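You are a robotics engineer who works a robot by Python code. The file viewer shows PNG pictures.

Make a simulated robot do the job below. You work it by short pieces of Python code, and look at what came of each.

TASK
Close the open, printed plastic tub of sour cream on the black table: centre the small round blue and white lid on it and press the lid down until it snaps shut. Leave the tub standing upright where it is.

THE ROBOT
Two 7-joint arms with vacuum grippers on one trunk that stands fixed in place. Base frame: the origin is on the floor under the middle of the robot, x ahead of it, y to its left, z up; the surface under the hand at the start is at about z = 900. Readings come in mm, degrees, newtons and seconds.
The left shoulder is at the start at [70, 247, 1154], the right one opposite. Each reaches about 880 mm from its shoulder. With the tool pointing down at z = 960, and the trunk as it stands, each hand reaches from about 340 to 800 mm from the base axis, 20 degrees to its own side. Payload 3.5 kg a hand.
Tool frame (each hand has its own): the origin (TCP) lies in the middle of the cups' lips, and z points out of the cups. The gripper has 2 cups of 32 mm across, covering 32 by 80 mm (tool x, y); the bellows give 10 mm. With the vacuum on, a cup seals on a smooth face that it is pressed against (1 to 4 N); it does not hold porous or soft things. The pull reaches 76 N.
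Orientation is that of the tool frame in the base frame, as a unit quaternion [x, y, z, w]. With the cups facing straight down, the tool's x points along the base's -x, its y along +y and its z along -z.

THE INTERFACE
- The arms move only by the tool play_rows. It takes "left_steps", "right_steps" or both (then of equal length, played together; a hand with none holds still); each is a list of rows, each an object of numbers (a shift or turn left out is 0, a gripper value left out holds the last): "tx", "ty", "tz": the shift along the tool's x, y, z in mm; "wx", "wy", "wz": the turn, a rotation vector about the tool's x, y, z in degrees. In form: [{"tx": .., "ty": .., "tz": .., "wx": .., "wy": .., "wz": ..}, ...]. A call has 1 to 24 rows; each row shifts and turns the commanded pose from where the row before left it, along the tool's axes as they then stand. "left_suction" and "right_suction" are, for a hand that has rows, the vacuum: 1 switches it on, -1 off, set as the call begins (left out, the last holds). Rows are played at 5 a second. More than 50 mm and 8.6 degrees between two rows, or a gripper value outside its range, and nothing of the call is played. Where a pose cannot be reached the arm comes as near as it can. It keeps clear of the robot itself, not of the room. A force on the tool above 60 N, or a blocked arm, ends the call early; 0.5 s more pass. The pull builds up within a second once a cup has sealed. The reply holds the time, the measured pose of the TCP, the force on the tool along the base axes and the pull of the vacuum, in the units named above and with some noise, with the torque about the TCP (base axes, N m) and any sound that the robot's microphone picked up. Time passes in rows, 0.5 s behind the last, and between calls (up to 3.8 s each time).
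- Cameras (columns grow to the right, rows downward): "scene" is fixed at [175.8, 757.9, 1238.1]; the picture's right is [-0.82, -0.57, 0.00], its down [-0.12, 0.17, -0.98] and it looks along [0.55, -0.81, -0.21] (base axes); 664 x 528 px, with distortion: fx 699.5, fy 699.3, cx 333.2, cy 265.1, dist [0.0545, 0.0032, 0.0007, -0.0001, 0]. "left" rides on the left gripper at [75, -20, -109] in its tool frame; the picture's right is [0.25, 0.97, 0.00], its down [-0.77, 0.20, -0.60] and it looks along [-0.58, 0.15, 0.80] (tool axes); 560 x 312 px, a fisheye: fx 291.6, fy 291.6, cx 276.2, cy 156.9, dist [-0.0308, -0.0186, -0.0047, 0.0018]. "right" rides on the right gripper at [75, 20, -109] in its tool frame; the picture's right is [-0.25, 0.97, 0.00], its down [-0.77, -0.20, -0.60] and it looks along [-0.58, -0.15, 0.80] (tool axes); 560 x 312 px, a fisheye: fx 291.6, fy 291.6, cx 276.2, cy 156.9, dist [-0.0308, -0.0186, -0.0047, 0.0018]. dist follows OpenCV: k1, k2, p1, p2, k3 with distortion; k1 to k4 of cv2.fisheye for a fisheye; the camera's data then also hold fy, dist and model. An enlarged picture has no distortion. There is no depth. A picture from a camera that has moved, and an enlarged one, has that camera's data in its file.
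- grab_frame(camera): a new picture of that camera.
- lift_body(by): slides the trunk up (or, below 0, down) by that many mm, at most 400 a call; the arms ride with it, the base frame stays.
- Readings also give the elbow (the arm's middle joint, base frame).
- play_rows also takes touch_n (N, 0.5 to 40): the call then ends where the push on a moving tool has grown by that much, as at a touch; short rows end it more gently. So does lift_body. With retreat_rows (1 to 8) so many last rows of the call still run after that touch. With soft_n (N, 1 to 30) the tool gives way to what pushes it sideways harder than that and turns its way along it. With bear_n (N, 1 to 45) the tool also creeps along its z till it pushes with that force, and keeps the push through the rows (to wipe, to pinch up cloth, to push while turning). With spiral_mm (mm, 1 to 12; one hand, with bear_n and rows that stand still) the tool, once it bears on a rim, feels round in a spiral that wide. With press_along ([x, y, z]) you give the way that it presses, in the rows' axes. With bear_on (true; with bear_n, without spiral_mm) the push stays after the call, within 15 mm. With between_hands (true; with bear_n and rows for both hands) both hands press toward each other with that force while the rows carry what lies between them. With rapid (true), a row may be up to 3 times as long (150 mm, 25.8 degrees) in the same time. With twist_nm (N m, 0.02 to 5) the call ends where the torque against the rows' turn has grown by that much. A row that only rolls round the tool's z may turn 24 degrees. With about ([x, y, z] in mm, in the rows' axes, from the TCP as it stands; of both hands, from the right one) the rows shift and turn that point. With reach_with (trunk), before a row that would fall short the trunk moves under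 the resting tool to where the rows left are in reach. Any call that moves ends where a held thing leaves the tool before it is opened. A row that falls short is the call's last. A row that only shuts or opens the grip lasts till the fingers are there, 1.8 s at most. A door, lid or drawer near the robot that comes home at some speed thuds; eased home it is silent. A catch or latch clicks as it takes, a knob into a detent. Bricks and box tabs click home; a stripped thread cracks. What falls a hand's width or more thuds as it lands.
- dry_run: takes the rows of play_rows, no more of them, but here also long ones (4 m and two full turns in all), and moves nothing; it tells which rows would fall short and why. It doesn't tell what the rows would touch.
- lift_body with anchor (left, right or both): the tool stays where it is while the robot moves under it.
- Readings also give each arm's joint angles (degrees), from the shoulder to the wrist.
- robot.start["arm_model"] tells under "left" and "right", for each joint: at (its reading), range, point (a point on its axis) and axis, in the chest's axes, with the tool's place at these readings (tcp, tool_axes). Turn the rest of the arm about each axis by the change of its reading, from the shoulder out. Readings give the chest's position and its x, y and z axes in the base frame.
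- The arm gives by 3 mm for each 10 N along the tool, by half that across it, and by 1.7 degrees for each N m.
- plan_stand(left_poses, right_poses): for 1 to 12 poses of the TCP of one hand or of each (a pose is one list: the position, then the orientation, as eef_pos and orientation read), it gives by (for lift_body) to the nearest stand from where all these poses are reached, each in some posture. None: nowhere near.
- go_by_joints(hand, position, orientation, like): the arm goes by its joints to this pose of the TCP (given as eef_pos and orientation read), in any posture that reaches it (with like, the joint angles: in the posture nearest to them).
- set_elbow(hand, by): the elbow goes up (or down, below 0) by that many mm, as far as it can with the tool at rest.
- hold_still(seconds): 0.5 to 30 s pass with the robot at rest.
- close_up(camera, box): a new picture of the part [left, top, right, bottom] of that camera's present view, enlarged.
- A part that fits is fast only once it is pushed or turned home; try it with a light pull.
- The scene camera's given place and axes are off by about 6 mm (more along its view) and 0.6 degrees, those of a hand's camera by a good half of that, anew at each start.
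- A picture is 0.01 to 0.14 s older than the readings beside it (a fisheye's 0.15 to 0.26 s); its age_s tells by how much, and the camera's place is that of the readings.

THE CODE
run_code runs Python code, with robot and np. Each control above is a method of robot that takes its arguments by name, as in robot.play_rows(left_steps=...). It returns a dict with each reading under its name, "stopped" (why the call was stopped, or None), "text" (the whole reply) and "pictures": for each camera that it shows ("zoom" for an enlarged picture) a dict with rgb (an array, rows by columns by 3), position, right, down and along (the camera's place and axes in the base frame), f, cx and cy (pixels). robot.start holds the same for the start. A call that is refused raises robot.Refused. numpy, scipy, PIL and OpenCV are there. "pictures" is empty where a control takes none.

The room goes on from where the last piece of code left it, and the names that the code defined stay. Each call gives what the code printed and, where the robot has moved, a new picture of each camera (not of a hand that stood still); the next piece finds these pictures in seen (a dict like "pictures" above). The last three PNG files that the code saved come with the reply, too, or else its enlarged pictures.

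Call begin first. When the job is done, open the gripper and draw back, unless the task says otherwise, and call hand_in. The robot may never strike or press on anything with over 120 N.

Request:
begin()

```text
The code runs in /workdir/runs/start0.
time_s: 0.0
left_eef_pos: [499.2, 392.3, 1146.0]
left_orientation: [0.0, 1.0, 0.0, 0.0]
left_wrist_force: [-0.1, -0.3, 0.1]
left_moment: [0.02, 0.04, -0.03]
left_pull: 0.0
left_joint angles: [157.4, -1.1, -29.8, 100.2, -23.1, -58.3, -7.6]
left_elbow: [232.4, 257.1, 1473.6]
right_eef_pos: [583.3, -95.7, 1135.7]
right_orientation: [0.0, 1.0, -0.001, 0.0]
right_wrist_force: [1.1, -0.6, -0.1]
right_moment: [0.01, 0.03, -0.02]
right_pull: 0.0
right_joint angles: [138.1, 1.1, 43.5, 74.1, 61.7, -57.8, -22.7]
right_elbow: [326.2, -233.8, 1406.1]
trunk travel left (down, up): [-650.0, 190.0]
chest position: [-0.0, -0.4, 1153.6]
chest axes: [[1.0, 0.0004, -0.0001], [-0.0004, 1.0, -0.0001], [0.0001, 0.0001, 1.0]]
at 0 s; pictures: scene, right, left
```

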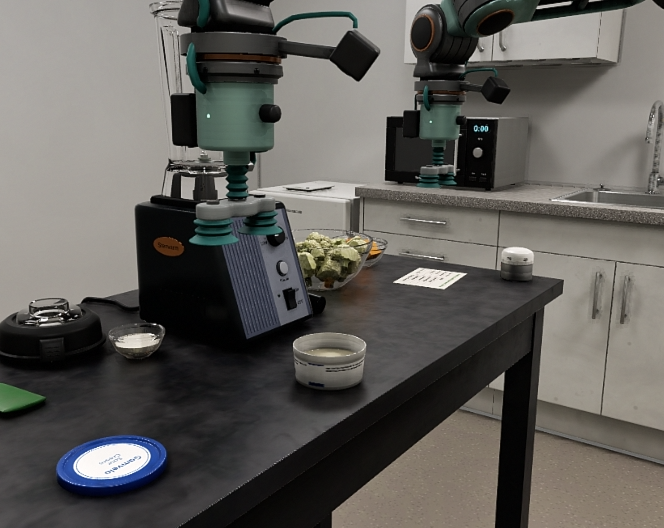

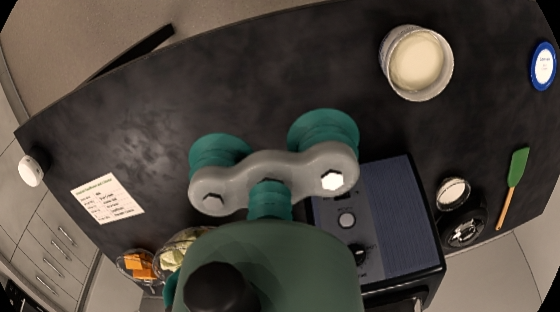

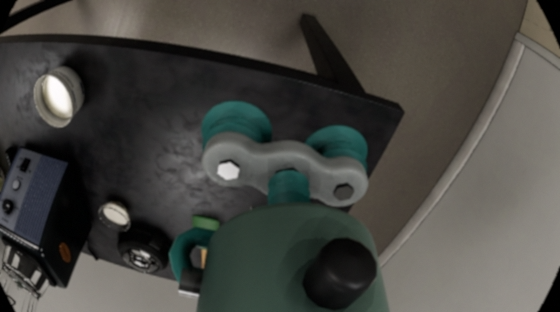

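```python
import json
s=robot.start
print(s.keys())
for k,v in s['pictures'].items():
    print(k,{a:(b if a!='rgb' else b.shape) for a,b in v.items()})
print(s['arm_model'])
a=robot.close_up(camera='scene',box=[270,310,390,405])
b=robot.close_up(camera='scene',box=[40,405,190,520])
c=robot.close_up(camera='right',box=[360,10,470,115])
print(a['pictures'].keys(), {k:v for k,v in a['pictures']['zoom'].items() if k!='rgb'}, a['text'])
```

```text
dict_keys(['stopped', 'text', 'time_s', 'left_eef_pos', 'left_orientation', 'left_wrist_force', 'left_moment', 'left_pull', 'left_joint angles', 'left_elbow', 'right_eef_pos', 'right_orientation', 'right_wrist_force', 'right_moment', 'right_pull', 'right_joint angles', 'right_elbow', 'trunk travel left (down, up)', 'chest position', 'chest axes', 'pictures', 'arm_model'])
scene {'position': array([ 175.8,  757.9, 1238.1]), 'right': array([-0.8237, -0.567 ,  0.    ]), 'down': array([-0.118 ,  0.1714, -0.9781]), 'along': array([ 0.5546, -0.8057, -0.2081]), 'f': 699.5, 'cx': 333.2, 'cy': 265.1, 'fy': 699.3, 'dist': array([ 0.0545,  0.0032,  0.0007, -0.0001,  0.    ]), 'model': 'radial', 'age_s': 0.038, 'rgb': (528, 664, 3)}
right {'position': array([ 508.7,  -75.3, 1243.7]), 'right': array([ 2.508e-01,  9.680e-01, -4.000e-04]), 'down': array([ 0.7709, -0.1995,  0.6049]), 'along': array([ 0.5855, -0.152 , -0.7963]), 'f': 291.6, 'cx': 276.2, 'cy': 156.9, 'fy': 291.6, 'dist': array([-0.0308, -0.0186, -0.0047,  0.0018]), 'model': 'fisheye', 'age_s': 0.165, 'rgb': (312, 560, 3)}
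left {'position': array([ 423.3,  371.9, 1254.8]), 'right': array([-0.2535,  0.9674,  0.0014]), 'down': array([0.7723, 0.2015, 0.6025]), 'along': array([ 0.5825,  0.1538, -0.7982]), 'f': 291.6, 'cx': 276.2, 'cy': 156.9, 'fy': 291.6, 'dist': array([-0.0308, -0.0186, -0.0047,  0.0018]), 'model': 'fisheye', 'age_s': 0.181, 'rgb': (312, 560, 3)}
{'left': {'at': [157.42, -1.07, -29.78, 100.21, -23.06, -58.31, -7.6], 'range': [[-66.0, 170.0], [-23.0, 147.0], [-147.0, 147.0], [2.0, 144.0], [-84.0, 84.0], [-115.0, 115.0], [-172.0, 172.0]], 'point': [[69.8, 174.1, 0.1], [69.8, 246.6, 0.1], [111.0, 244.6, 99.0], [232.0, 255.3, 319.8], [433.6, 383.5, 222.6], [499.1, 392.3, 181.8], [499.1, 392.3, 126.8]], 'axis': [[0.0, -1.0, -0.0001], [-0.9234, 0.0, 0.3839], [-0.3838, 0.0188, -0.9232], [-0.4524, 0.8678, 0.2057], [0.5205, 0.0696, 0.851], [0.1326, -0.9912, -0.0001], [-0.0002, -0.0001, 1.0]], 'slides': [False, False, False, False, False, False, False], 'tcp': [499.1, 392.3, -8.2], 'tool_axes': [[-1.0, -0.0004, -0.0002], [-0.0004, 1.0, 0.0001], [0.0002, 0.0001, -1.0]]}, 'right': {'at': [138.14, 1.06, 43.5, 74.08, 61.68, -57.83, -22.75], 'range': [[-66.0, 170.0], [-23.0, 147.0], [-147.0, 147.0], [2.0, 144.0], [-84.0, 84.0], [-115.0, 115.0], [-172.0, 172.0]], 'point': [[69.8, -174.3, 0.1], [69.8, -246.8, 0.1], [141.3, -248.8, 79.9], [325.2, -232.0, 251.4], [522.5, -70.3, 213.1], [583.1, -95.7, 171.8], [583.1, -95.6, 116.8]], 'axis': [[0.0, -1.0, -0.0001], [0.7448, 0.0001, -0.6673], [0.6671, -0.0186, 0.7447], [-0.5038, 0.7252, 0.4694], [-0.491, 0.2067, -0.8463], [-0.3866, -0.9222, -0.0009], [0.0, 0.001, -1.0]], 'slides': [False, False, False, False, False, False, False], 'tcp': [583.1, -95.5, -18.2], 'tool_axes': [[-1.0, -0.0001, 0.0], [-0.0001, 1.0, 0.001], [0.0, 0.001, -1.0]]}}
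dict_keys(['zoom']) {'position': array([ 175.8,  757.9, 1238.1]), 'right': array([-0.8237, -0.567 ,  0.    ]), 'down': array([-0.118 ,  0.1714, -0.9781]), 'along': array([ 0.5546, -0.8057, -0.2081]), 'f': 3867.5, 'cx': 349.5, 'cy': -248.2, 'age_s': 0.038} 5.53 times; it has an f, cx and cy of its own
at 0 s; pictures: 002_zoom.png, 003_zoom.png, 004_zoom.png
```

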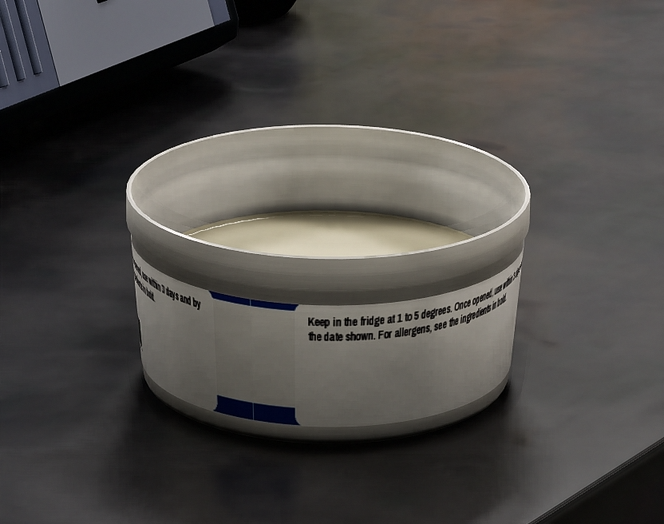

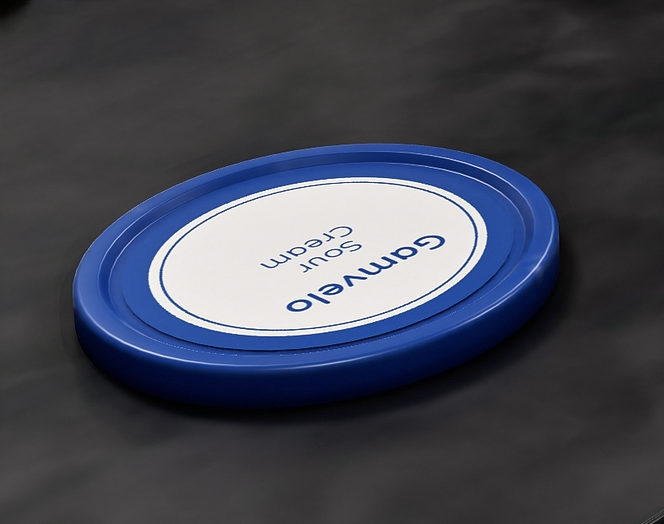

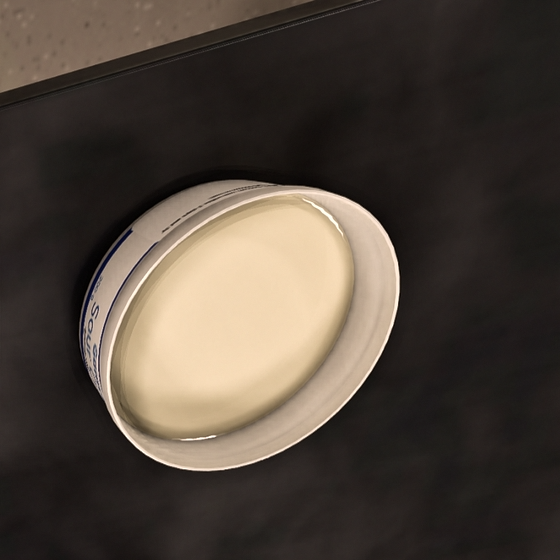

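```python
import cv2
from PIL import Image
from scipy.spatial.transform import Rotation as R
from scipy.optimize import least_squares
def axes(p): return np.array([p['right'],p['down'],p['along']])
def ray(p,u,v):
    fy=p.get('fy',p['f'])
    K=np.array([[p['f'],0,p['cx']],[0,fy,p['cy']],[0,0,1.]])
    pt=np.array([[[u,v]]],float)
    m=p.get('model')
    if m=='fisheye': x,y=cv2.fisheye.undistortPoints(pt,K,np.array(p['dist'],float))[0,0]
    elif m: x,y=cv2.undistortPoints(pt,K,np.array(p['dist'],float))[0,0]
    else: x,y=(u-p['cx'])/p['f'],(v-p['cy'])/fy
    d=np.array([x,y,1.])@axes(p)
    return np.array(p['position'],float),d/np.linalg.norm(d)
def proj(p,P):
    P=np.atleast_2d(P).astype(float)
    c=(P-p['position'])@axes(p).T
    fy=p.get('fy',p['f'])
    K=np.array([[p['f'],0,p['cx']],[0,fy,p['cy']],[0,0,1.]])
    m=p.get('model')
    if m=='fisheye': return cv2.fisheye.projectPoints(c[:,None,:],np.zeros(3),np.zeros(3),K,np.array(p['dist'],float))[0][:,0]
    if m: return cv2.projectPoints(c,np.zeros(3),np.zeros(3),K,np.array(p['dist'],float))[0][:,0]
    return np.c_[p['f']*c[:,0]/c[:,2]+p['cx'],fy*c[:,1]/c[:,2]+p['cy']]
def atz(p,u,v,z):
    o,d=ray(p,u,v); return o+d*(z-o[2])/d[2]
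def tri(rs):
    A=np.zeros((3,3));b=np.zeros(3)
    for o,d in rs:
        M=np.eye(3)-np.outer(d,d);A+=M;b+=M@o
    P=np.linalg.solve(A,b)
    return P,[np.linalg.norm(np.cross(P-o,d)) for o,d in rs]
P0=s['pictures']
za,zb,zc=[x['pictures']['zoom'] for x in (a,b,c)]
print('tub',tri([ray(za,328,191),ray(zc,252,328),ray(P0['left'],55,98)]))
print('lid',tri([ray(zb,317,254),ray(P0['right'],543,66)]))
for z in (890,900,910): print(atz(zb,317,254,z),atz(zb,74,290,z),atz(zb,558,225,z))
for z in (930,940,950): print(atz(za,328,191,z),atz(za,126,193,z),atz(za,530,193,z))
```

```text
tub (array([640.96622104,  74.98702251, 946.15849749]), [np.float64(17.292427062216433), np.float64(7.610724362635474), np.float64(14.356584157108495)])
lid (array([687.06937127, 369.22107078, 912.80470246]), [np.float64(10.374356353694251), np.float64(10.374356353694083)])
[742.8556274  335.67850898 890.        ] [774.2144669 377.9261132 890.       ] [707.70531475 294.12084815 890.        ]
[726.5656065  347.80782501 900.        ] [757.0235888  388.84176637 900.        ] [692.42507014 307.44400678 900.        ]
[710.27558561 359.93714104 910.        ] [739.83271069 399.75741954 910.        ] [677.14482554 320.7671654  910.        ]
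[702.64134281   1.98796168 930.        ] [743.21242078  31.81109078 930.        ] [660.28548591 -25.27227946 930.        ]
[685.54165626  26.52259454 940.        ] [724.79591897  55.3777545  940.        ] [6.44560543e+02 1.47138890e-01 9.40000000e+02]
[668.4419697   51.05722739 950.        ] [706.37941716  78.94441822 950.        ] [628.83560042  25.56655724 950.        ]
at 0 s; pictures: none, as the robot has not moved
```

```python
sc=P0['scene']
for n,(u,v) in dict(bl_fl=(243,347),bl_fr=(312,320),bl_bl=(141,322),bowl=(137,357),cap=(50,360),spat=(30,405),edge1=(560,283),edge2=(200,497)).items(): print(n,atz(sc,u,v,900).round())
for n,(u,v) in dict(bl_fl=(408,156),bl_fr=(310,178)).items(): print(n,atz(P0['right'],u,v,920).round())
state={'last':s}
def pose(h,r=None):
    r=r or state['last']
    return np.array(r[h+'_eef_pos'],float),R.from_quat(r[h+'_orientation'])
DOWN=R.from_quat([0,1,0,0])
def rows_to(h,p,Rt=None,step=40,astep=7,n=None):
    p0,R0=pose(h)
    Rt=Rt if Rt is not None else R0
    dp=np.array(p,float)-p0; rv=(R0.inv()*Rt).as_rotvec()
    n=n or max(1,int(np.ceil(max(np.linalg.norm(dp)/step,np.degrees(np.linalg.norm(rv))/astep))))
    rows=[];Rc=R0
    for i in range(n):
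        t=Rc.inv().apply(dp/n);w=np.degrees(rv/n)
        rows.append(dict(tx=t[0],ty=t[1],tz=t[2],wx=w[0],wy=w[1],wz=w[2]))
        Rc=Rc*R.from_rotvec(rv/n)
    return [{k:float(v) for k,v in r.items()} for r in rows]
def show(r,h='left'):
    print('t',r['time_s'],'stopped',r['stopped'],'pos',r[h+'_eef_pos'],'q',r[h+'_orientation'],'F',r[h+'_wrist_force'],'M',r[h+'_moment'],'pull',r[h+'_pull'])
def move(h,p,Rt=None,step=40,astep=7,n=None,**kw):
    rows=rows_to(h,p,Rt,step,astep,n)
    r=robot.play_rows(**{h+'_steps':rows},**kw)
    state['last']=r; show(r,h); return r
print(robot.dry_run(left_steps=rows_to('left',[690,385,1080],DOWN))['text'])
r=move('left',[690,385,1080],DOWN)
print(r['text'])
```

```text
bl_fl [854.  11. 900.]
bl_fr [ 853. -162.  900.]
bl_bl [1082.    8.  900.]
bowl [950. 129. 900.]
cap [1041.  205.  900.]
spat [921. 312. 900.]
edge1 [ 591. -671.  900.]
edge2 [604. 348. 900.]
bl_fl [795.  55. 920.]
bl_fr [797. -98. 920.]
every row is in reach
t 1.9 stopped None pos [689.8, 384.9, 1078.7] q [-0.001, 1.0, 0.0, 0.0] F [-1.4, -0.4, 0.3] M [0.03, 0.01, 0.0] pull 0.2
time_s: 1.9
left_eef_pos: [689.8, 384.9, 1078.7]
left_orientation: [-0.001, 1.0, 0.0, 0.0]
left_wrist_force: [-1.4, -0.4, 0.3]
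left_moment: [0.03, 0.01, 0.0]
left_pull: 0.2
left_joint angles: [125.6, 9.9, -13.3, 51.5, -18.0, -72.9, 1.6]
left_elbow: [372.8, 316.1, 1334.0]
right_eef_pos: [584.0, -95.4, 1135.7]
right_orientation: [0.0, 1.0, 0.0, 0.0]
right_wrist_force: [0.3, 0.5, 0.5]
right_moment: [0.03, -0.04, 0.02]
right_pull: 0.1
right_joint angles: [138.1, 1.0, 43.5, 74.0, 61.7, -57.9, -22.8]
right_elbow: [323.3, -232.1, 1402.5]
left joints allow a turn about the tool's z of: [220.0, -250.0]
trunk travel left (down, up): [-650.0, 190.0]
chest position: [-0.8, 0.1, 1154.6]
chest axes: [[1.0, 0.0001, 0.0006], [-0.0001, 1.0, 0.0001], [-0.0006, -0.0001, 1.0]]
at 2 s; pictures: scene, left
```

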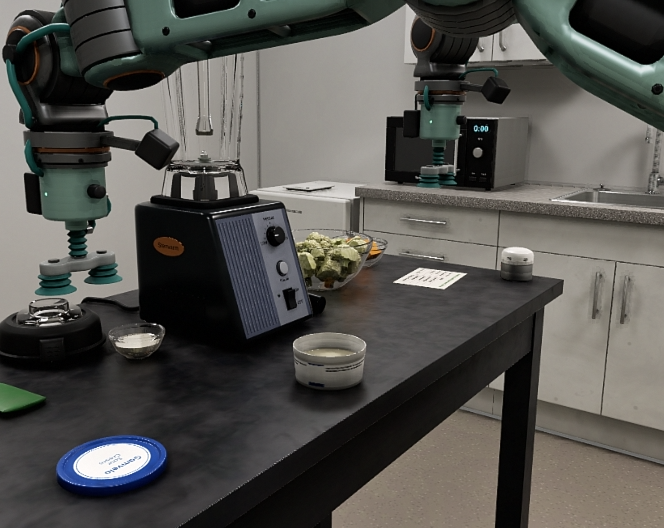

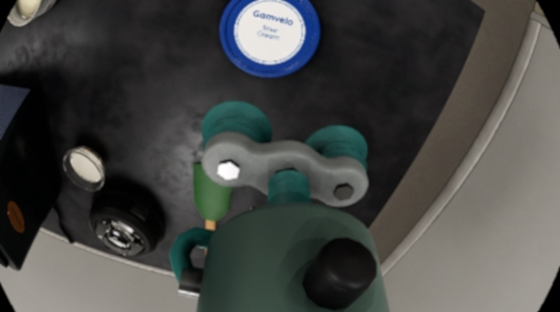

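```python
views={}
def zoom_on(cam,P,half,name=None):
    p=robot.grab_frame(camera=cam)['pictures'][cam]
    u,v=proj(p,P)[0]
    H,W=p['rgb'].shape[:2]
    box=[max(0,u-half),max(0,v-half),min(W,u+half),min(H,v+half)]
    z=robot.close_up(camera=cam,box=[int(round(x)) for x in box])['pictures']['zoom']
    if name: views[name]=z
    return z
pl=seen['left']
print(tri([ray(zb,317,254),ray(pl,270,30)]), tri([ray(P0['right'],543,66),ray(pl,270,30)]))
L0=atz(pl,270,30,912);print(L0)
move('left',[650,385,1060],DOWN)
zoom_on('left',L0,70,'l1')
move('left',[650,280,1040],DOWN)
zoom_on('left',L0,70,'l2')
move('left',[650,480,1040],DOWN)
zoom_on('left',L0,70,'l3')
```

```text
(array([673.8073223 , 379.50211936, 928.91111594]), [np.float64(6.18830751605239), np.float64(6.1883075160524985)]) (array([679.75856793, 375.07851307, 898.62954839]), [np.float64(3.8676261616207968), np.float64(3.867626161620919)])
[673.10801478 375.46064507 912.        ]
t 2.7 stopped None pos [649.5, 386.2, 1060.1] q [0.0, 1.0, 0.0, 0.001] F [-1.8, 0.5, 0.5] M [0.02, 0.0, 0.0] pull 0.1
t 3.8 stopped None pos [652.0, 280.4, 1039.3] q [-0.001, 1.0, 0.0, 0.0] F [0.7, -0.4, 0.1] M [0.02, 0.01, 0.01] pull 0.1
t 5.4 stopped None pos [651.2, 479.0, 1042.7] q [0.0, 1.0, 0.0, 0.0] F [0.1, -0.2, 0.6] M [-0.03, -0.03, -0.01] pull 0.1
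at 5 s; pictures: scene, left, 010_zoom.png, 013_zoom.png, 016_zoom.png
```

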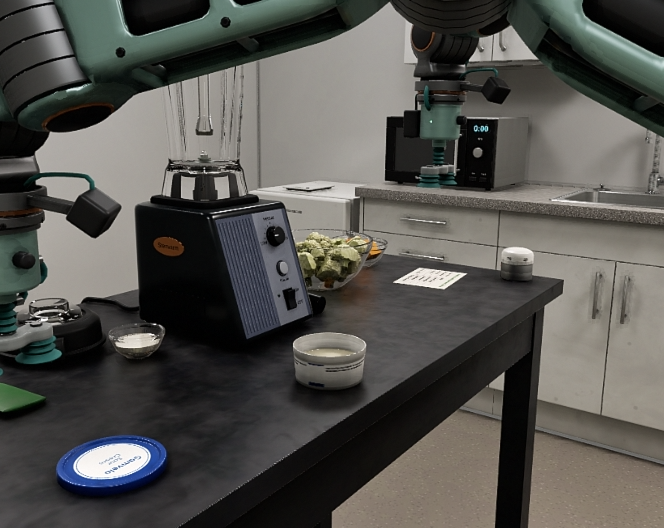

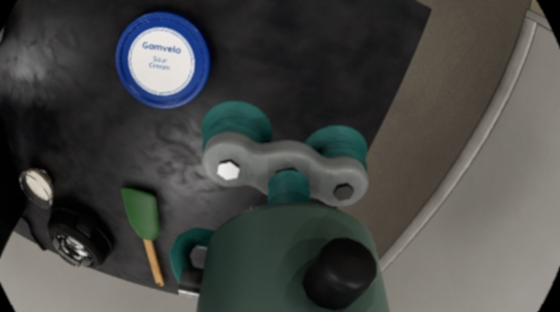

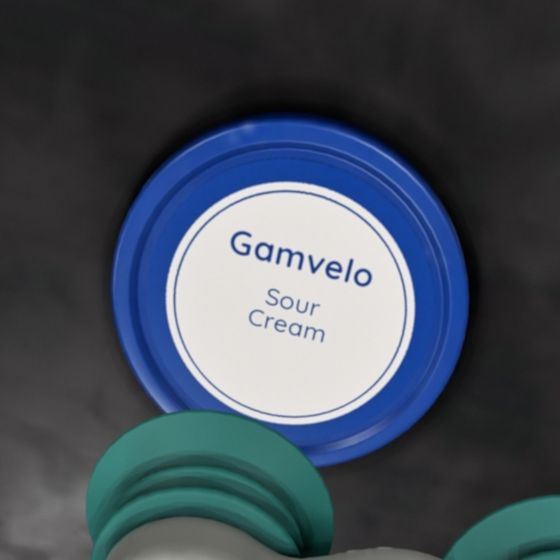

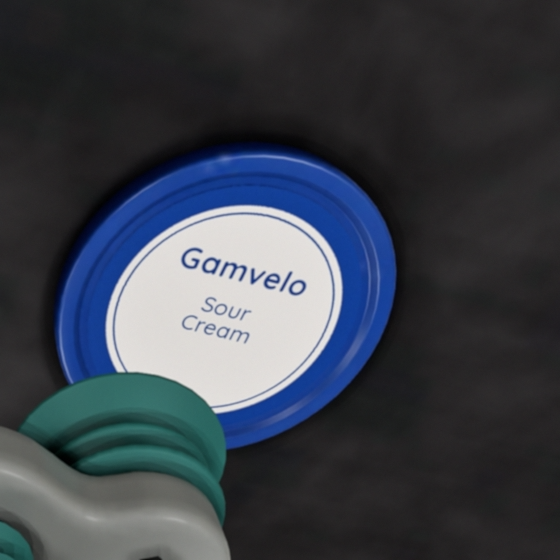

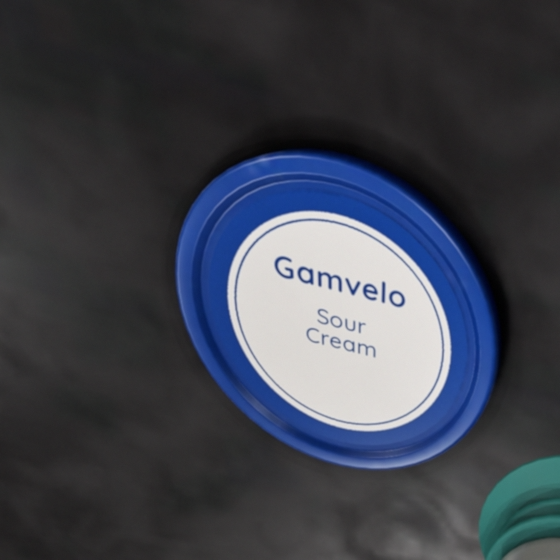

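```python
print({k:v for k,v in views['l3'].items() if k!='rgb'})
def yaw(a): return R.from_euler('z',a,degrees=True)*DOWN
def settle(t=0.6):
    r=robot.hold_still(seconds=t); state['last']=r; return r
def view_at(P,a,off,z,name,half=70,h='left'):
    o=R.from_euler('z',a,degrees=True).apply([off[0],off[1],0])
    move(h,[P[0]+o[0],P[1]+o[1],z],yaw(a)); r=settle()
    zz=zoom_on(h,P,half,name); zz['tool']=pose(h); return zz
view_at(L0,0,(-23,90),1040,'l4')
view_at(L0,60,(-10,20),1050,'l5')
view_at(L0,-60,(-10,20),1050,'l6')
view_at(L0,0,(-5,10),1040,'l7')
```

```text
{'position': array([ 577.1,  457.6, 1150.5]), 'right': array([-0.2532,  0.9674, -0.0028]), 'down': array([0.7701, 0.2034, 0.6046]), 'along': array([ 0.5856,  0.1509, -0.7965]), 'f': 763.8, 'cx': 679.8, 'cy': 604.7, 'age_s': 0.171}
t 6.1 stopped None pos [650.0, 463.8, 1038.3] q [0.0, 1.0, 0.001, 0.0] F [0.3, -0.7, -0.1] M [-0.03, -0.01, 0.03] pull 0.1
t 8.9 stopped None pos [648.3, 374.4, 1051.0] q [-0.498, 0.867, 0.001, 0.001] F [-0.1, -0.3, 0.6] M [0.03, -0.01, 0.02] pull 0.0
t 13.5 stopped None pos [686.7, 395.7, 1048.9] q [0.499, 0.867, -0.001, -0.004] F [-0.2, 0.5, -0.5] M [0.04, 0.02, 0.02] pull 0.0
t 16.3 stopped None pos [667.9, 383.9, 1042.5] q [0.0, 1.0, -0.001, 0.001] F [0.5, 0.7, 0.0] M [-0.05, 0.02, 0.03] pull 0.1
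at 17 s; pictures: scene, left, 025_zoom.png, 029_zoom.png, 033_zoom.png
```

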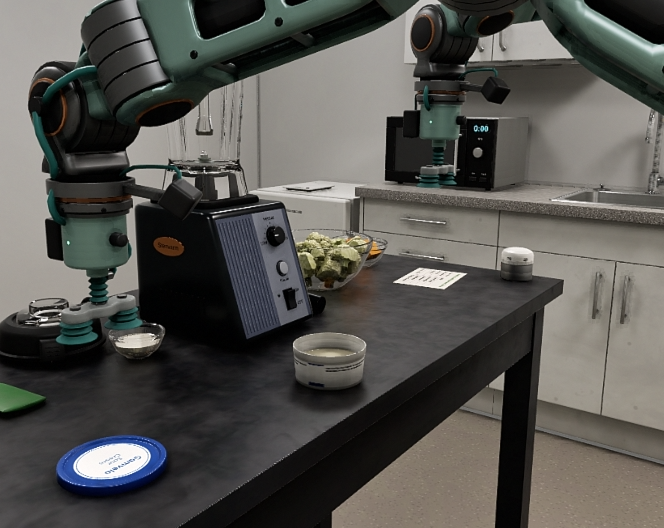

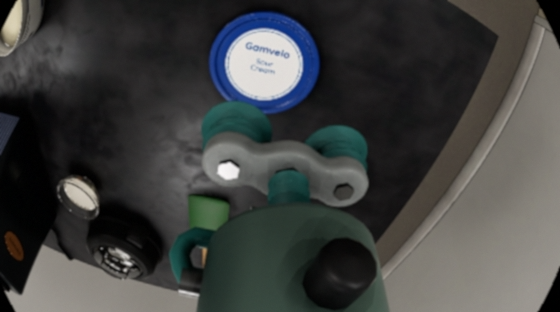

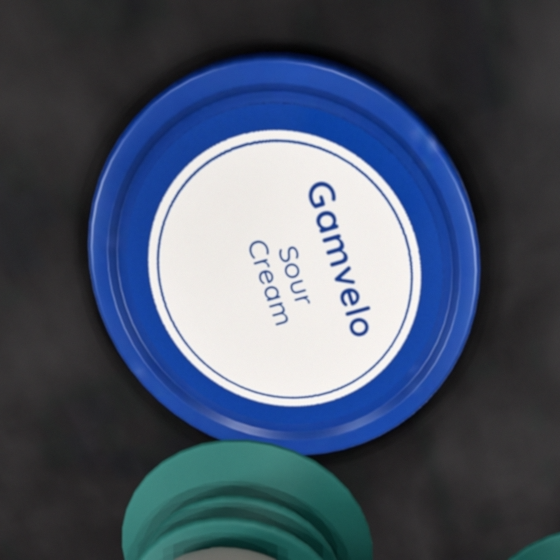

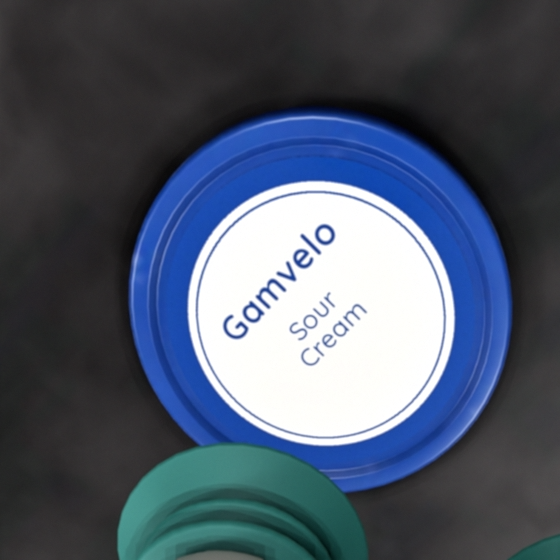

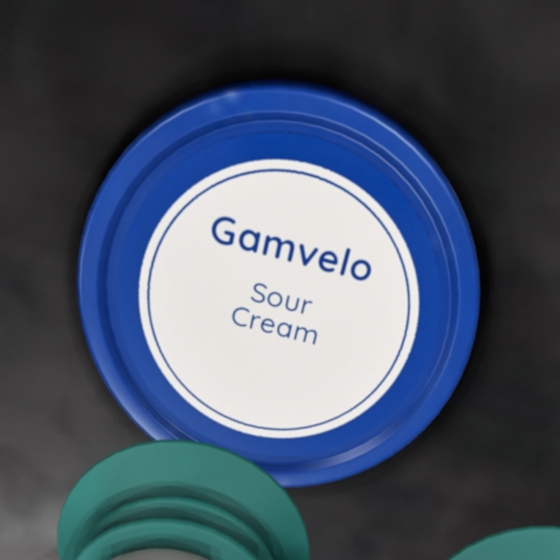

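```python
from scipy import ndimage as ni
def label_pts(z):
    im=z['rgb'].astype(float)
    r_=im[...,0]
    hi=np.percentile(r_,97)
    m=(r_>0.55*hi)
    m=ni.binary_closing(m,iterations=3); m=ni.binary_fill_holes(m)
    lab,n=ni.label(m)
    # the component surrounded by blue
    blue=(im[...,2]>im[...,0]+45)&(im[...,2]>im[...,1]+30)
    best=max(range(1,n+1),key=lambda i:(ni.binary_dilation(lab==i,iterations=6)&blue).sum() if (lab==i).sum()>2000 else -1)
    m=lab==best
    cn=max(cv2.findContours(m.astype(np.uint8),cv2.RETR_EXTERNAL,cv2.CHAIN_APPROX_NONE)[0],key=len)[:,0].astype(float)
    c=cn.mean(0);d=cn-c;d/=np.linalg.norm(d,axis=1)[:,None]
    o=np.clip((cn+6*d).round().astype(int),0,[im.shape[1]-1,im.shape[0]-1])
    return (cn+0.5*d)[blue[o[:,1],o[:,0]]][::4]
def rays(z,pts,cal=None):
    d=np.c_[(pts[:,0]-z['cx'])/z['f'],(pts[:,1]-z['cy'])/z['f'],np.ones(len(pts))]
    o=np.array(z['position'],float);A=axes(z)
    if cal is not None:
        d=R.from_rotvec(np.radians(cal[:3])).apply(d); o=o+np.array(cal[3:6])@A
    return o,d@A
def onplane(z,pts,h,cal=None):
    o,d=rays(z,pts,cal); return o+d*((h-o[2])/d[:,2])[:,None]
def circ(P):
    A=np.c_[2*P[:,:2],np.ones(len(P))];x=np.linalg.lstsq(A,(P[:,:2]**2).sum(1),rcond=None)[0]
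    r=np.sqrt(x[2]+x[0]**2+x[1]**2); return x[:2],r,np.std(np.linalg.norm(P[:,:2]-x[:2],axis=1))
LP={k:label_pts(views[k]) for k in views}
def res(x,keys,usecal):
    out=[]
    for k in keys:
        P=onplane(views[k],LP[k],x[2],x[4:10] if usecal else None)
        out.append((np.linalg.norm(P[:,:2]-x[:2],axis=1)-x[3])/np.sqrt(len(P))/0.3)
    out.append(x[4:7]/0.35);out.append(x[7:10]/2.5)
    return np.concatenate(out)
for uc in (False,True):
    f=least_squares(res,np.r_[L0,35,np.zeros(6)],args=(list(LP),uc));print(f.x.round(2),f.cost)
    for k in LP: print(k,circ(onplane(views[k],LP[k],f.x[2],f.x[4:] if uc else None)))
print(np.sqrt(np.diag(np.linalg.inv(f.jac.T@f.jac))).round(2))
fl=f.x
```

```text
[678.12 374.4  905.06  34.2    0.     0.     0.     0.     0.     0.  ] 205.27155319350666
l1 (array([675.75040038, 376.08560927]), np.float64(33.88859229566271), np.float64(0.07806424729748375))
l2 (array([678.41502335, 376.08601294]), np.float64(34.15537308460982), np.float64(0.09029240017768657))
l3 (array([679.11722013, 372.52859383]), np.float64(34.203892099530364), np.float64(0.09131398986331395))
l4 (array([677.44103166, 375.99199305]), np.float64(33.99970122881106), np.float64(0.08322671685429757))
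l5 (array([674.25842587, 370.51653957]), np.float64(34.169461457243195), np.float64(0.0760127663264711))
l6 (array([683.0524863 , 374.53014535]), np.float64(34.19462324656331), np.float64(0.08006912635363192))
l7 (array([678.50342771, 374.82553326]), np.float64(34.05169302044677), np.float64(0.0693688671692788))
[ 6.7982e+02  3.7004e+02  9.0879e+02  3.3790e+01 -4.5000e-01 -2.2000e-01
  1.0000e-02 -4.6900e+00  1.0000e-02 -2.9000e-01] 38.076655909605385
l1 (array([677.96466275, 370.89951782]), np.float64(33.596737652295246), np.float64(0.0737626309928741))
l2 (array([680.58873842, 369.70468784]), np.float64(33.80905236361407), np.float64(0.09985354011887584))
l3 (array([680.92948189, 368.35637788]), np.float64(33.91594994506804), np.float64(0.10473971017153352))
l4 (array([679.22859949, 371.67667047]), np.float64(33.70306818361243), np.float64(0.0958615563806407))
l5 (array([679.67481421, 369.89263292]), np.float64(33.84370005195964), np.float64(0.07432797839788931))
l6 (array([679.75838403, 370.04602941]), np.float64(33.879495063233506), np.float64(0.07847672823087898))
l7 (array([680.6063866 , 369.67897983]), np.float64(33.71271312757065), np.float64(0.06887500209978037))
[0.32 0.31 2.62 0.15 0.28 0.23 0.15 1.15 1.81 2.13]
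at 17 s; pictures: none, as the robot has not moved
```

```python
def projc(z,P,cal=None):
    A=axes(z);o=np.array(z['position'],float)
    if cal is not None: o=o+np.array(cal[3:6])@A
    c=(np.atleast_2d(P)-o)@np.linalg.inv(A)
    if cal is not None: c=R.from_rotvec(np.radians(cal[:3])).inv().apply(c)
    return np.c_[z['f']*c[:,0]/c[:,2]+z['cx'],z['f']*c[:,1]/c[:,2]+z['cy']]
def topdown(z,C,cal=None,half=60,ppm=6,circles=()):
    n=int(2*half*ppm);g=(np.arange(n)-n/2)/ppm
    Y,X=np.meshgrid(-g,-g)   # up = +x, left = +y
    P=np.c_[C[0]+X.ravel(),C[1]+Y.ravel(),np.full(n*n,C[2])]
    uv=projc(z,P,cal).astype(np.float32)
    im=cv2.remap(z['rgb'],uv[:,0].reshape(n,n),uv[:,1].reshape(n,n),cv2.INTER_CUBIC)
    for r_ in circles:
        for t in np.arange(0,360,6): cv2.circle(im,(int(round(n/2+r_*ppm*np.cos(np.radians(t)))),int(round(n/2+r_*ppm*np.sin(np.radians(t))))),1,(255,0,0),-1)
    return im
Image.fromarray(topdown(views['l5'],fl[:3],fl[4:],circles=(40,45,50))).save('td.png')
for i in range(4):
    r=settle(0.5); g=robot.grab_frame(camera='left')['pictures']['left']; print(r['left_eef_pos'],r['left_orientation'],g['position'],g['along'])
for k in ('l4','l5','l6','l7'): print(k,views[k]['tool'][0],views[k]['position'],views[k]['along'])
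```

```text
[668.0, 384.1, 1042.4] [0.001, 1.0, -0.001, 0.001] [ 593.1  364.4 1149. ] [ 0.5864  0.1498 -0.7961]
[668.0, 384.1, 1042.4] [0.001, 1.0, -0.001, 0.001] [ 593.1  364.4 1149. ] [ 0.5864  0.1498 -0.796 ]
[668.0, 384.1, 1042.4] [0.001, 1.0, -0.001, 0.001] [ 593.1  364.4 1149. ] [ 0.5864  0.1498 -0.796 ]
[668.0, 384.1, 1042.4] [0.001, 1.0, -0.001, 0.001] [ 593.1  364.4 1149. ] [ 0.5864  0.1498 -0.796 ]
l4 [ 649.7  466.  1038.7] [ 575.1  445.1 1146.5] [ 0.5843  0.1543 -0.7968]
l5 [ 648.4  374.9 1050.8] [ 627.7  299.5 1159.3] [ 0.1656  0.5827 -0.7956]
l6 [ 686.5  395.7 1048.9] [ 631.4  449.4 1159.2] [ 0.4226 -0.4261 -0.7999]
l7 [ 668.1  384.1 1042.4] [ 593.1  364.4 1149. ] [ 0.5864  0.1499 -0.796 ]
at 19 s; pictures: scene, td.png
```

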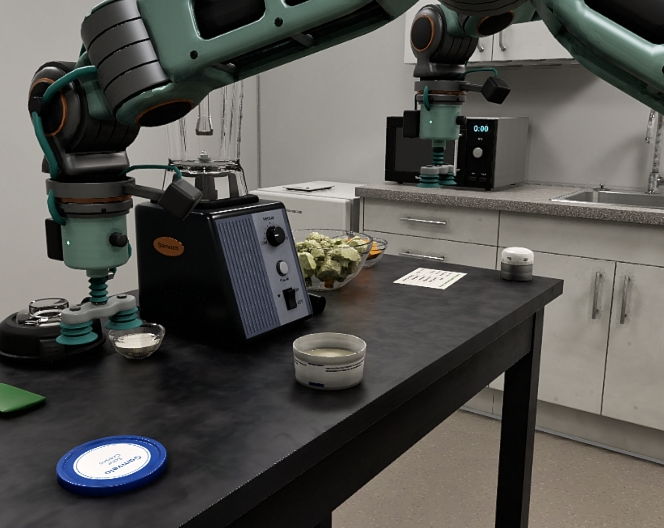

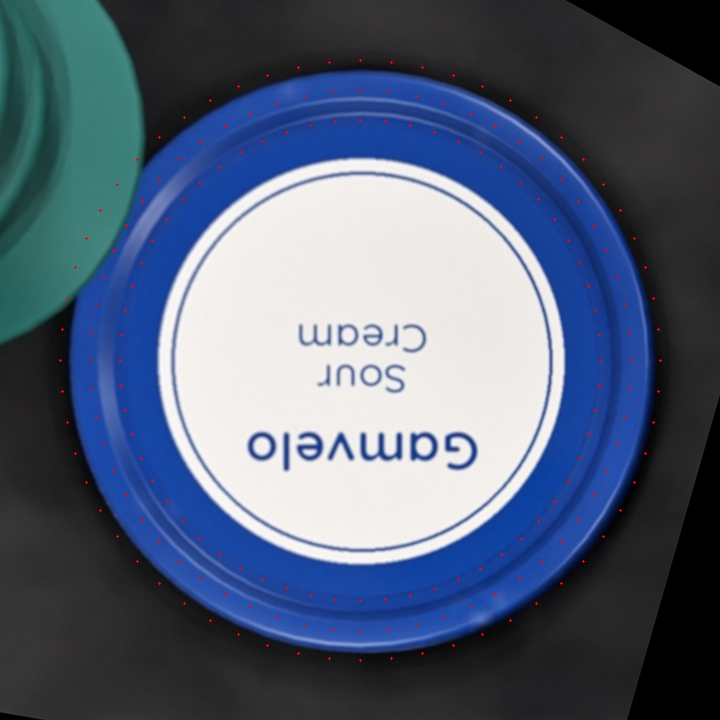

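```python
move('right',[560,-220,1136],DOWN)
cupz=robot.close_up(camera='left',box=[185,70,385,190])['pictures']['zoom']; cupz['tool']=pose('left')
move('left',[640,230,1090],DOWN)
T0=np.array([660,65,950.])
view_at(T0,0,(-20,110),1085,'t1')
view_at(T0,0,(-5,10),1085,'t2')
```

```text
t 20.3 stopped None pos [560.3, -221.8, 1136.9] q [0.0, 1.0, -0.001, 0.0] F [-0.4, 0.2, 0.5] M [-0.04, -0.01, 0.0] pull 0.0
t 21.9 stopped None pos [639.4, 229.0, 1090.1] q [0.001, 1.0, -0.001, 0.001] F [0.3, 0.6, 0.6] M [-0.01, -0.01, -0.03] pull 0.1
t 22.9 stopped None pos [639.9, 175.5, 1085.2] q [0.001, 1.0, -0.001, 0.001] F [0.0, 0.5, -0.3] M [-0.01, -0.03, -0.02] pull 0.1
t 24.7 stopped None pos [656.4, 76.6, 1084.8] q [-0.003, 1.0, 0.003, -0.001] F [-0.2, 0.4, 0.2] M [-0.01, 0.02, -0.05] pull 0.0
at 25 s; pictures: scene, right, left, 045_zoom.png, 050_zoom.png, 054_zoom.png
```

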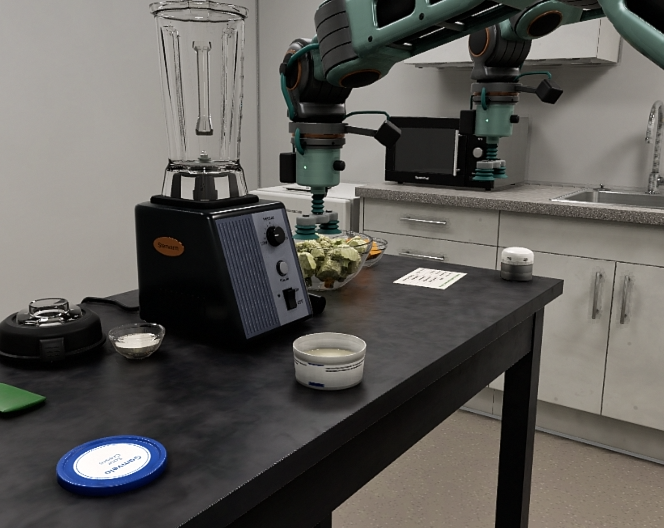

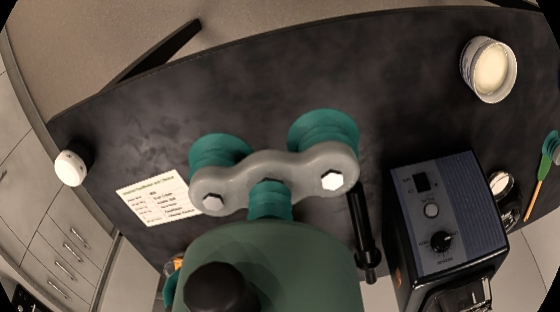

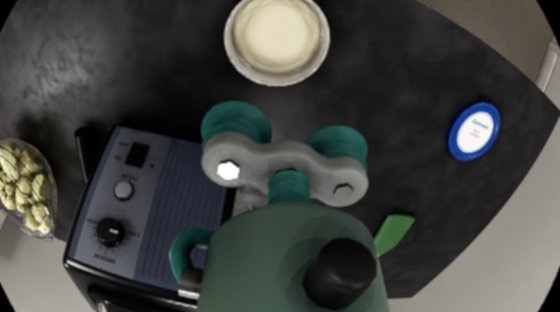

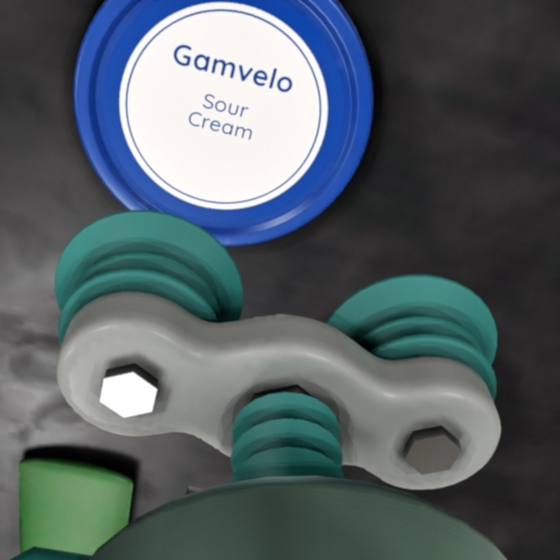

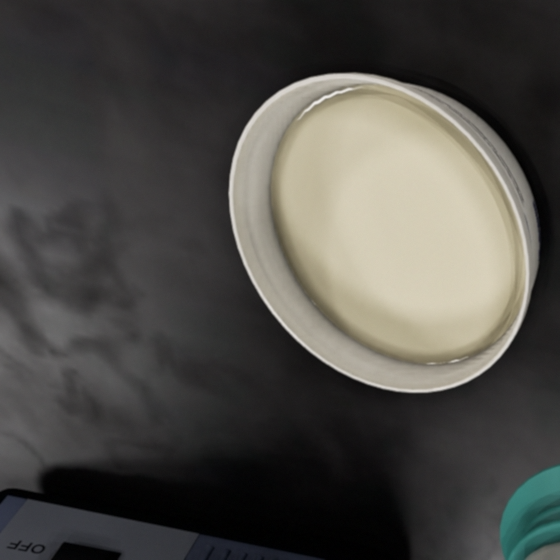

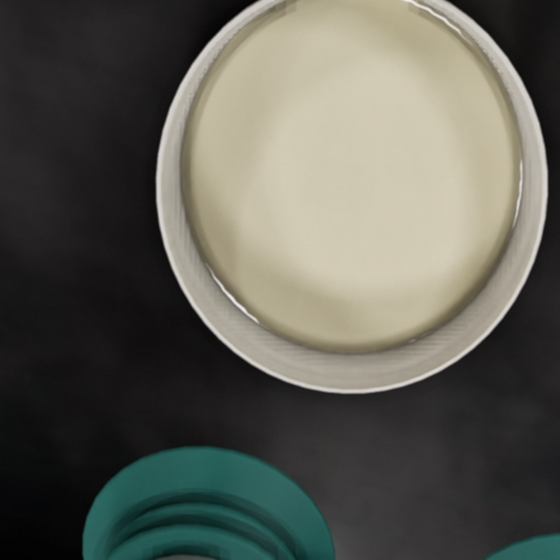

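```python
T0=atz(seen['left'],276,34,950);print(T0)
view_at(T0,0,(-15,-50),1085,'t3',half=75)
view_at(T0,-45,(-5,10),1085,'t4',half=75)
view_at(T0,0,(-5,10),1085,'t5',half=75)
view_at(T0,0,(-5,70),1030,'t6',half=85)
```

```text
[633.78891871  72.05422537 950.        ]
t 27.0 stopped None pos [620.1, 23.6, 1084.2] q [0.0, 1.0, -0.002, 0.001] F [0.6, 0.0, 0.5] M [0.0, -0.02, 0.02] pull 0.1
t 29.5 stopped None pos [634.0, 79.0, 1086.3] q [0.383, 0.924, -0.001, -0.002] F [0.4, -0.6, 0.2] M [-0.04, 0.0, 0.01] pull 0.1
t 31.9 stopped None pos [629.1, 83.5, 1086.7] q [0.0, 1.0, 0.001, 0.0] F [-0.1, -0.2, 0.6] M [-0.02, -0.03, -0.02] pull 0.1
t 33.6 stopped None pos [631.2, 141.9, 1030.4] q [-0.003, 1.0, 0.001, -0.001] F [0.0, 0.0, -0.6] M [-0.03, -0.02, 0.02] pull 0.1
at 34 s; pictures: scene, left, 063_zoom.png, 067_zoom.png, 071_zoom.png
```

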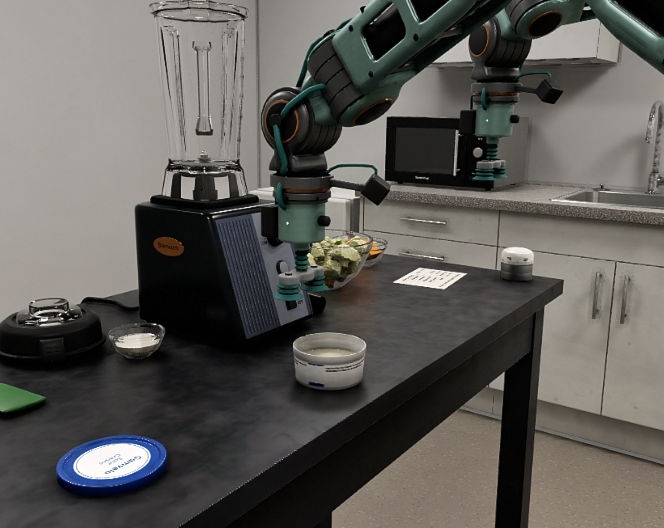

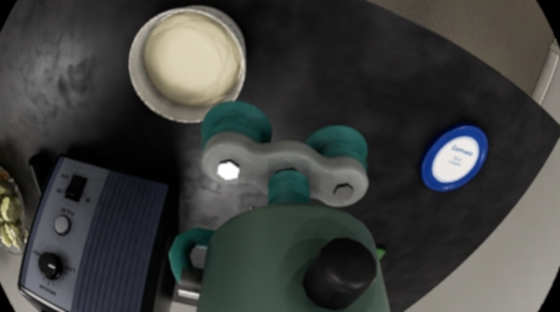

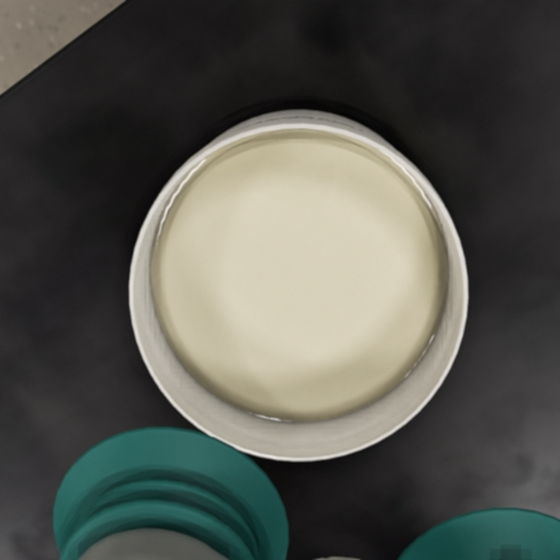

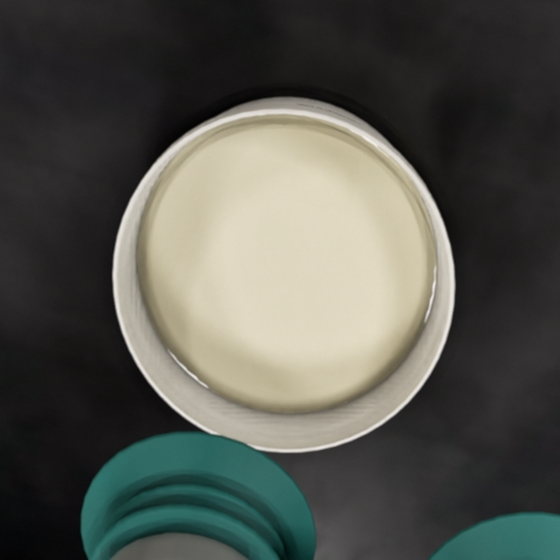

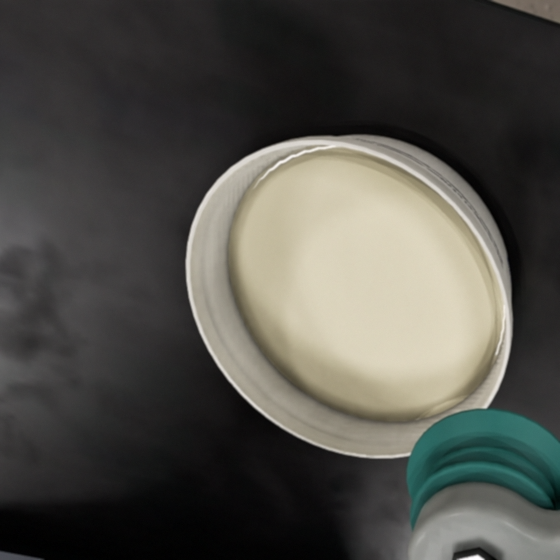

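```python
def tub_pts(z,C):
    im=z['rgb'].astype(float)
    m=ni.binary_fill_holes(im[...,0]>125)
    lab,n=ni.label(m); u,v=projc(z,C)[0].round().astype(int); m=lab==lab[v,u]
    cn=max(cv2.findContours(m.astype(np.uint8),cv2.RETR_EXTERNAL,cv2.CHAIN_APPROX_NONE)[0],key=len)[:,0].astype(float)
    d=cn-cn.mean(0);d/=np.linalg.norm(d,axis=1)[:,None]
    teal=ni.binary_dilation((im[...,1]>im[...,0]+20),iterations=8)
    ok=~teal[cn[:,1].astype(int),cn[:,0].astype(int)]&(cn.min(1)>3)&(cn[:,0]<im.shape[1]-4)&(cn[:,1]<im.shape[0]-4)
    P=onplane(z,cn,C[2])[:,:2]-C[:2];P/=np.linalg.norm(P,axis=1)[:,None]
    aw=C[:2]-z['position'][:2];aw/=np.linalg.norm(aw)
    ok&=P@aw>-0.35
    return (cn+0.5*d)[ok][::4]
TP={k:tub_pts(views[k],T0) for k in views if k[0]=='t'}
# cup lips
im=cupz['rgb'].astype(float)
teal=ni.binary_opening((im[...,1]>im[...,0]+22)&(im[...,1]>im[...,2]-8),iterations=1)
CP={}
for nm,(x0,x1) in {-24:(60,236),24:(338,493)}.items():
    CP[nm]=np.array([(x,np.argmax(teal[:,x])-0.5) for x in range(x0,x1,3)],float)
tp,tR=cupz['tool']
cz=dict(cupz); cz['position']=tR.inv().apply(cupz['position']-tp)
for k in ('right','down','along'): cz[k]=tR.inv().apply(cupz[k])
print(cz['position'],cz['along'])
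for k in CP: print(k,circ(onplane(cz,CP[k],0)),circ(onplane(cz,CP[k],0,fl[4:])))
def res2(x,wc=1):
    cal=x[8:14];out=[]
    for k in LP:
        P=onplane(views[k],LP[k],x[2],cal);w=0.5 if k in('l1','l2','l3') else 1
        out.append(w*(np.linalg.norm(P[:,:2]-x[:2],axis=1)-x[3])/np.sqrt(len(P))/0.6)
    for k in TP:
        P=onplane(views[k],TP[k],x[6],cal)
        out.append((np.linalg.norm(P[:,:2]-x[4:6],axis=1)-x[7])/np.sqrt(len(P))/0.6)
    for k in CP:
        P=onplane(cz,CP[k],x[14],cal)
        out.append(wc*(np.linalg.norm(P[:,:2]-[0,k],axis=1)-16)/np.sqrt(len(P))/0.1)
    out+= [cal[:3]/0.35,cal[3:]/3,[(x[14]+0.5)/0.5]]
    return np.concatenate(out)
np.set_printoptions(suppress=True,precision=2)
for wc in (0,1):
    f=least_squares(res2,np.r_[fl[:4],T0,46,fl[4:],0],args=(wc,));x=f.x;print(x,f.cost)
    print(np.sqrt(np.diag(np.linalg.inv(f.jac.T@f.jac))))
    for k in LP: print(k,circ(onplane(views[k],LP[k],x[2],x[8:14])))
    for k in TP: print(k,circ(onplane(views[k],TP[k],x[6],x[8:14])))
    for k in CP: print(k,circ(onplane(cz,CP[k],x[14],x[8:14])))
```

```text
[  74.04012298  -20.06844869 -110.10857167] [-0.58460537  0.15226397  0.79686934]
-24 (array([  1.25129218, -19.87785398]), np.float64(16.459081264334927), np.float64(0.11704146590302766)) (array([ -1.15017792, -24.73782677]), np.float64(16.54600223768828), np.float64(0.11567972575384032))
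24 (array([ 1.88942899, 27.57797994]), np.float64(16.2136111027628), np.float64(0.045826625086748986)) (array([-0.54955048, 23.01832583]), np.float64(16.25113317010727), np.float64(0.046518342656456116))
[679.48 369.94 903.29  34.39 640.55  68.38 943.05  45.8    0.1   -0.28
  -0.12  -3.73   0.07  -0.12  -0.5 ] 11.756096932365296
[0.62 0.61 3.54 0.37 0.81 0.67 3.49 0.57 0.29 0.28 0.23 1.41 2.15 2.54
 0.5 ]
l1 (array([677.27, 370.94]), np.float64(34.11529130074224), np.float64(0.07729052676539801))
l2 (array([679.88, 371.57]), np.float64(34.264497300311184), np.float64(0.08431046907671762))
l3 (array([680.8 , 366.59]), np.float64(34.56253383162369), np.float64(0.08568680228964333))
l4 (array([679.13, 370.24]), np.float64(34.341601891301366), np.float64(0.07842246486787438))
l5 (array([679.46, 369.13]), np.float64(34.42528901882124), np.float64(0.07462094399130867))
l6 (array([679.4 , 370.66]), np.float64(34.44036360415507), np.float64(0.07970374220157785))
l7 (array([679.97, 369.81]), np.float64(34.30102571294495), np.float64(0.06595990229726588))
t1 (array([641.37,  69.05]), np.float64(45.764729852228406), np.float64(0.08179207462227533))
t2 (array([640.06,  69.52]), np.float64(45.7908407816511), np.float64(0.07284006125059315))
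t3 (array([640.3,  68.5]), np.float64(45.7298319706017), np.float64(0.0940819229768458))
t4 (array([640.95,  66.76]), np.float64(45.70220264545751), np.float64(0.08583698554661057))
t5 (array([641.61,  67.55]), np.float64(45.847694420049876), np.float64(0.08351715997661428))
t6 (array([640.19,  68.31]), np.float64(45.50463912824986), np.float64(0.09556501017280493))
-24 (array([  0.59, -24.15]), np.float64(16.428634486059085), np.float64(0.11352668320414265))
24 (array([ 1.38, 23.03]), np.float64(16.09331267870708), np.float64(0.04516871965900723))
[679.48 370.06 905.19  34.35 640.71  68.53 944.58  45.85   0.15  -0.47
   0.12  -3.12   1.58  -1.2   -0.45] 15.146770091381745
[0.6  0.55 1.81 0.35 0.73 0.58 1.89 0.56 0.22 0.2  0.14 0.5  0.55 0.77
 0.49]
l1 (array([677.38, 371.04]), np.float64(34.08269420253329), np.float64(0.07885793724557852))
l2 (array([680.55, 371.57]), np.float64(34.22154696977727), np.float64(0.0861494801138033))
l3 (array([680.43, 366.77]), np.float64(34.532664765421316), np.float64(0.08603807163887567))
l4 (array([678.85, 370.41]), np.float64(34.310387875504695), np.float64(0.07887946116964477))
l5 (array([679.31, 369.29]), np.float64(34.394578241425776), np.float64(0.07562517949409682))
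l6 (array([679.61, 370.63]), np.float64(34.407621799269776), np.float64(0.08080359520438087))
l7 (array([680.11, 370.  ]), np.float64(34.26803076253711), np.float64(0.06697005609445184))
t1 (array([641.15,  69.23]), np.float64(45.80258137529578), np.float64(0.08307289391328215))
t2 (array([640.34,  69.86]), np.float64(45.825624077331554), np.float64(0.07334641498556878))
t3 (array([640.87,  68.69]), np.float64(45.75549212967342), np.float64(0.09477436855305148))
t4 (array([641.32,  66.68]), np.float64(45.73126602233408), np.float64(0.0867829383346721))
t5 (array([641.86,  67.75]), np.float64(45.878468809533004), np.float64(0.08371396963749608))
t6 (array([640.21,  68.49]), np.float64(45.546965152539386), np.float64(0.09711793927747676))
-24 (array([ -0.87, -23.85]), np.float64(16.699266990704626), np.float64(0.1153431863971657))
24 (array([-0.3 , 24.09]), np.float64(16.356201279080995), np.float64(0.04584813933642701))
at 34 s; pictures: none, as the robot has not moved
```

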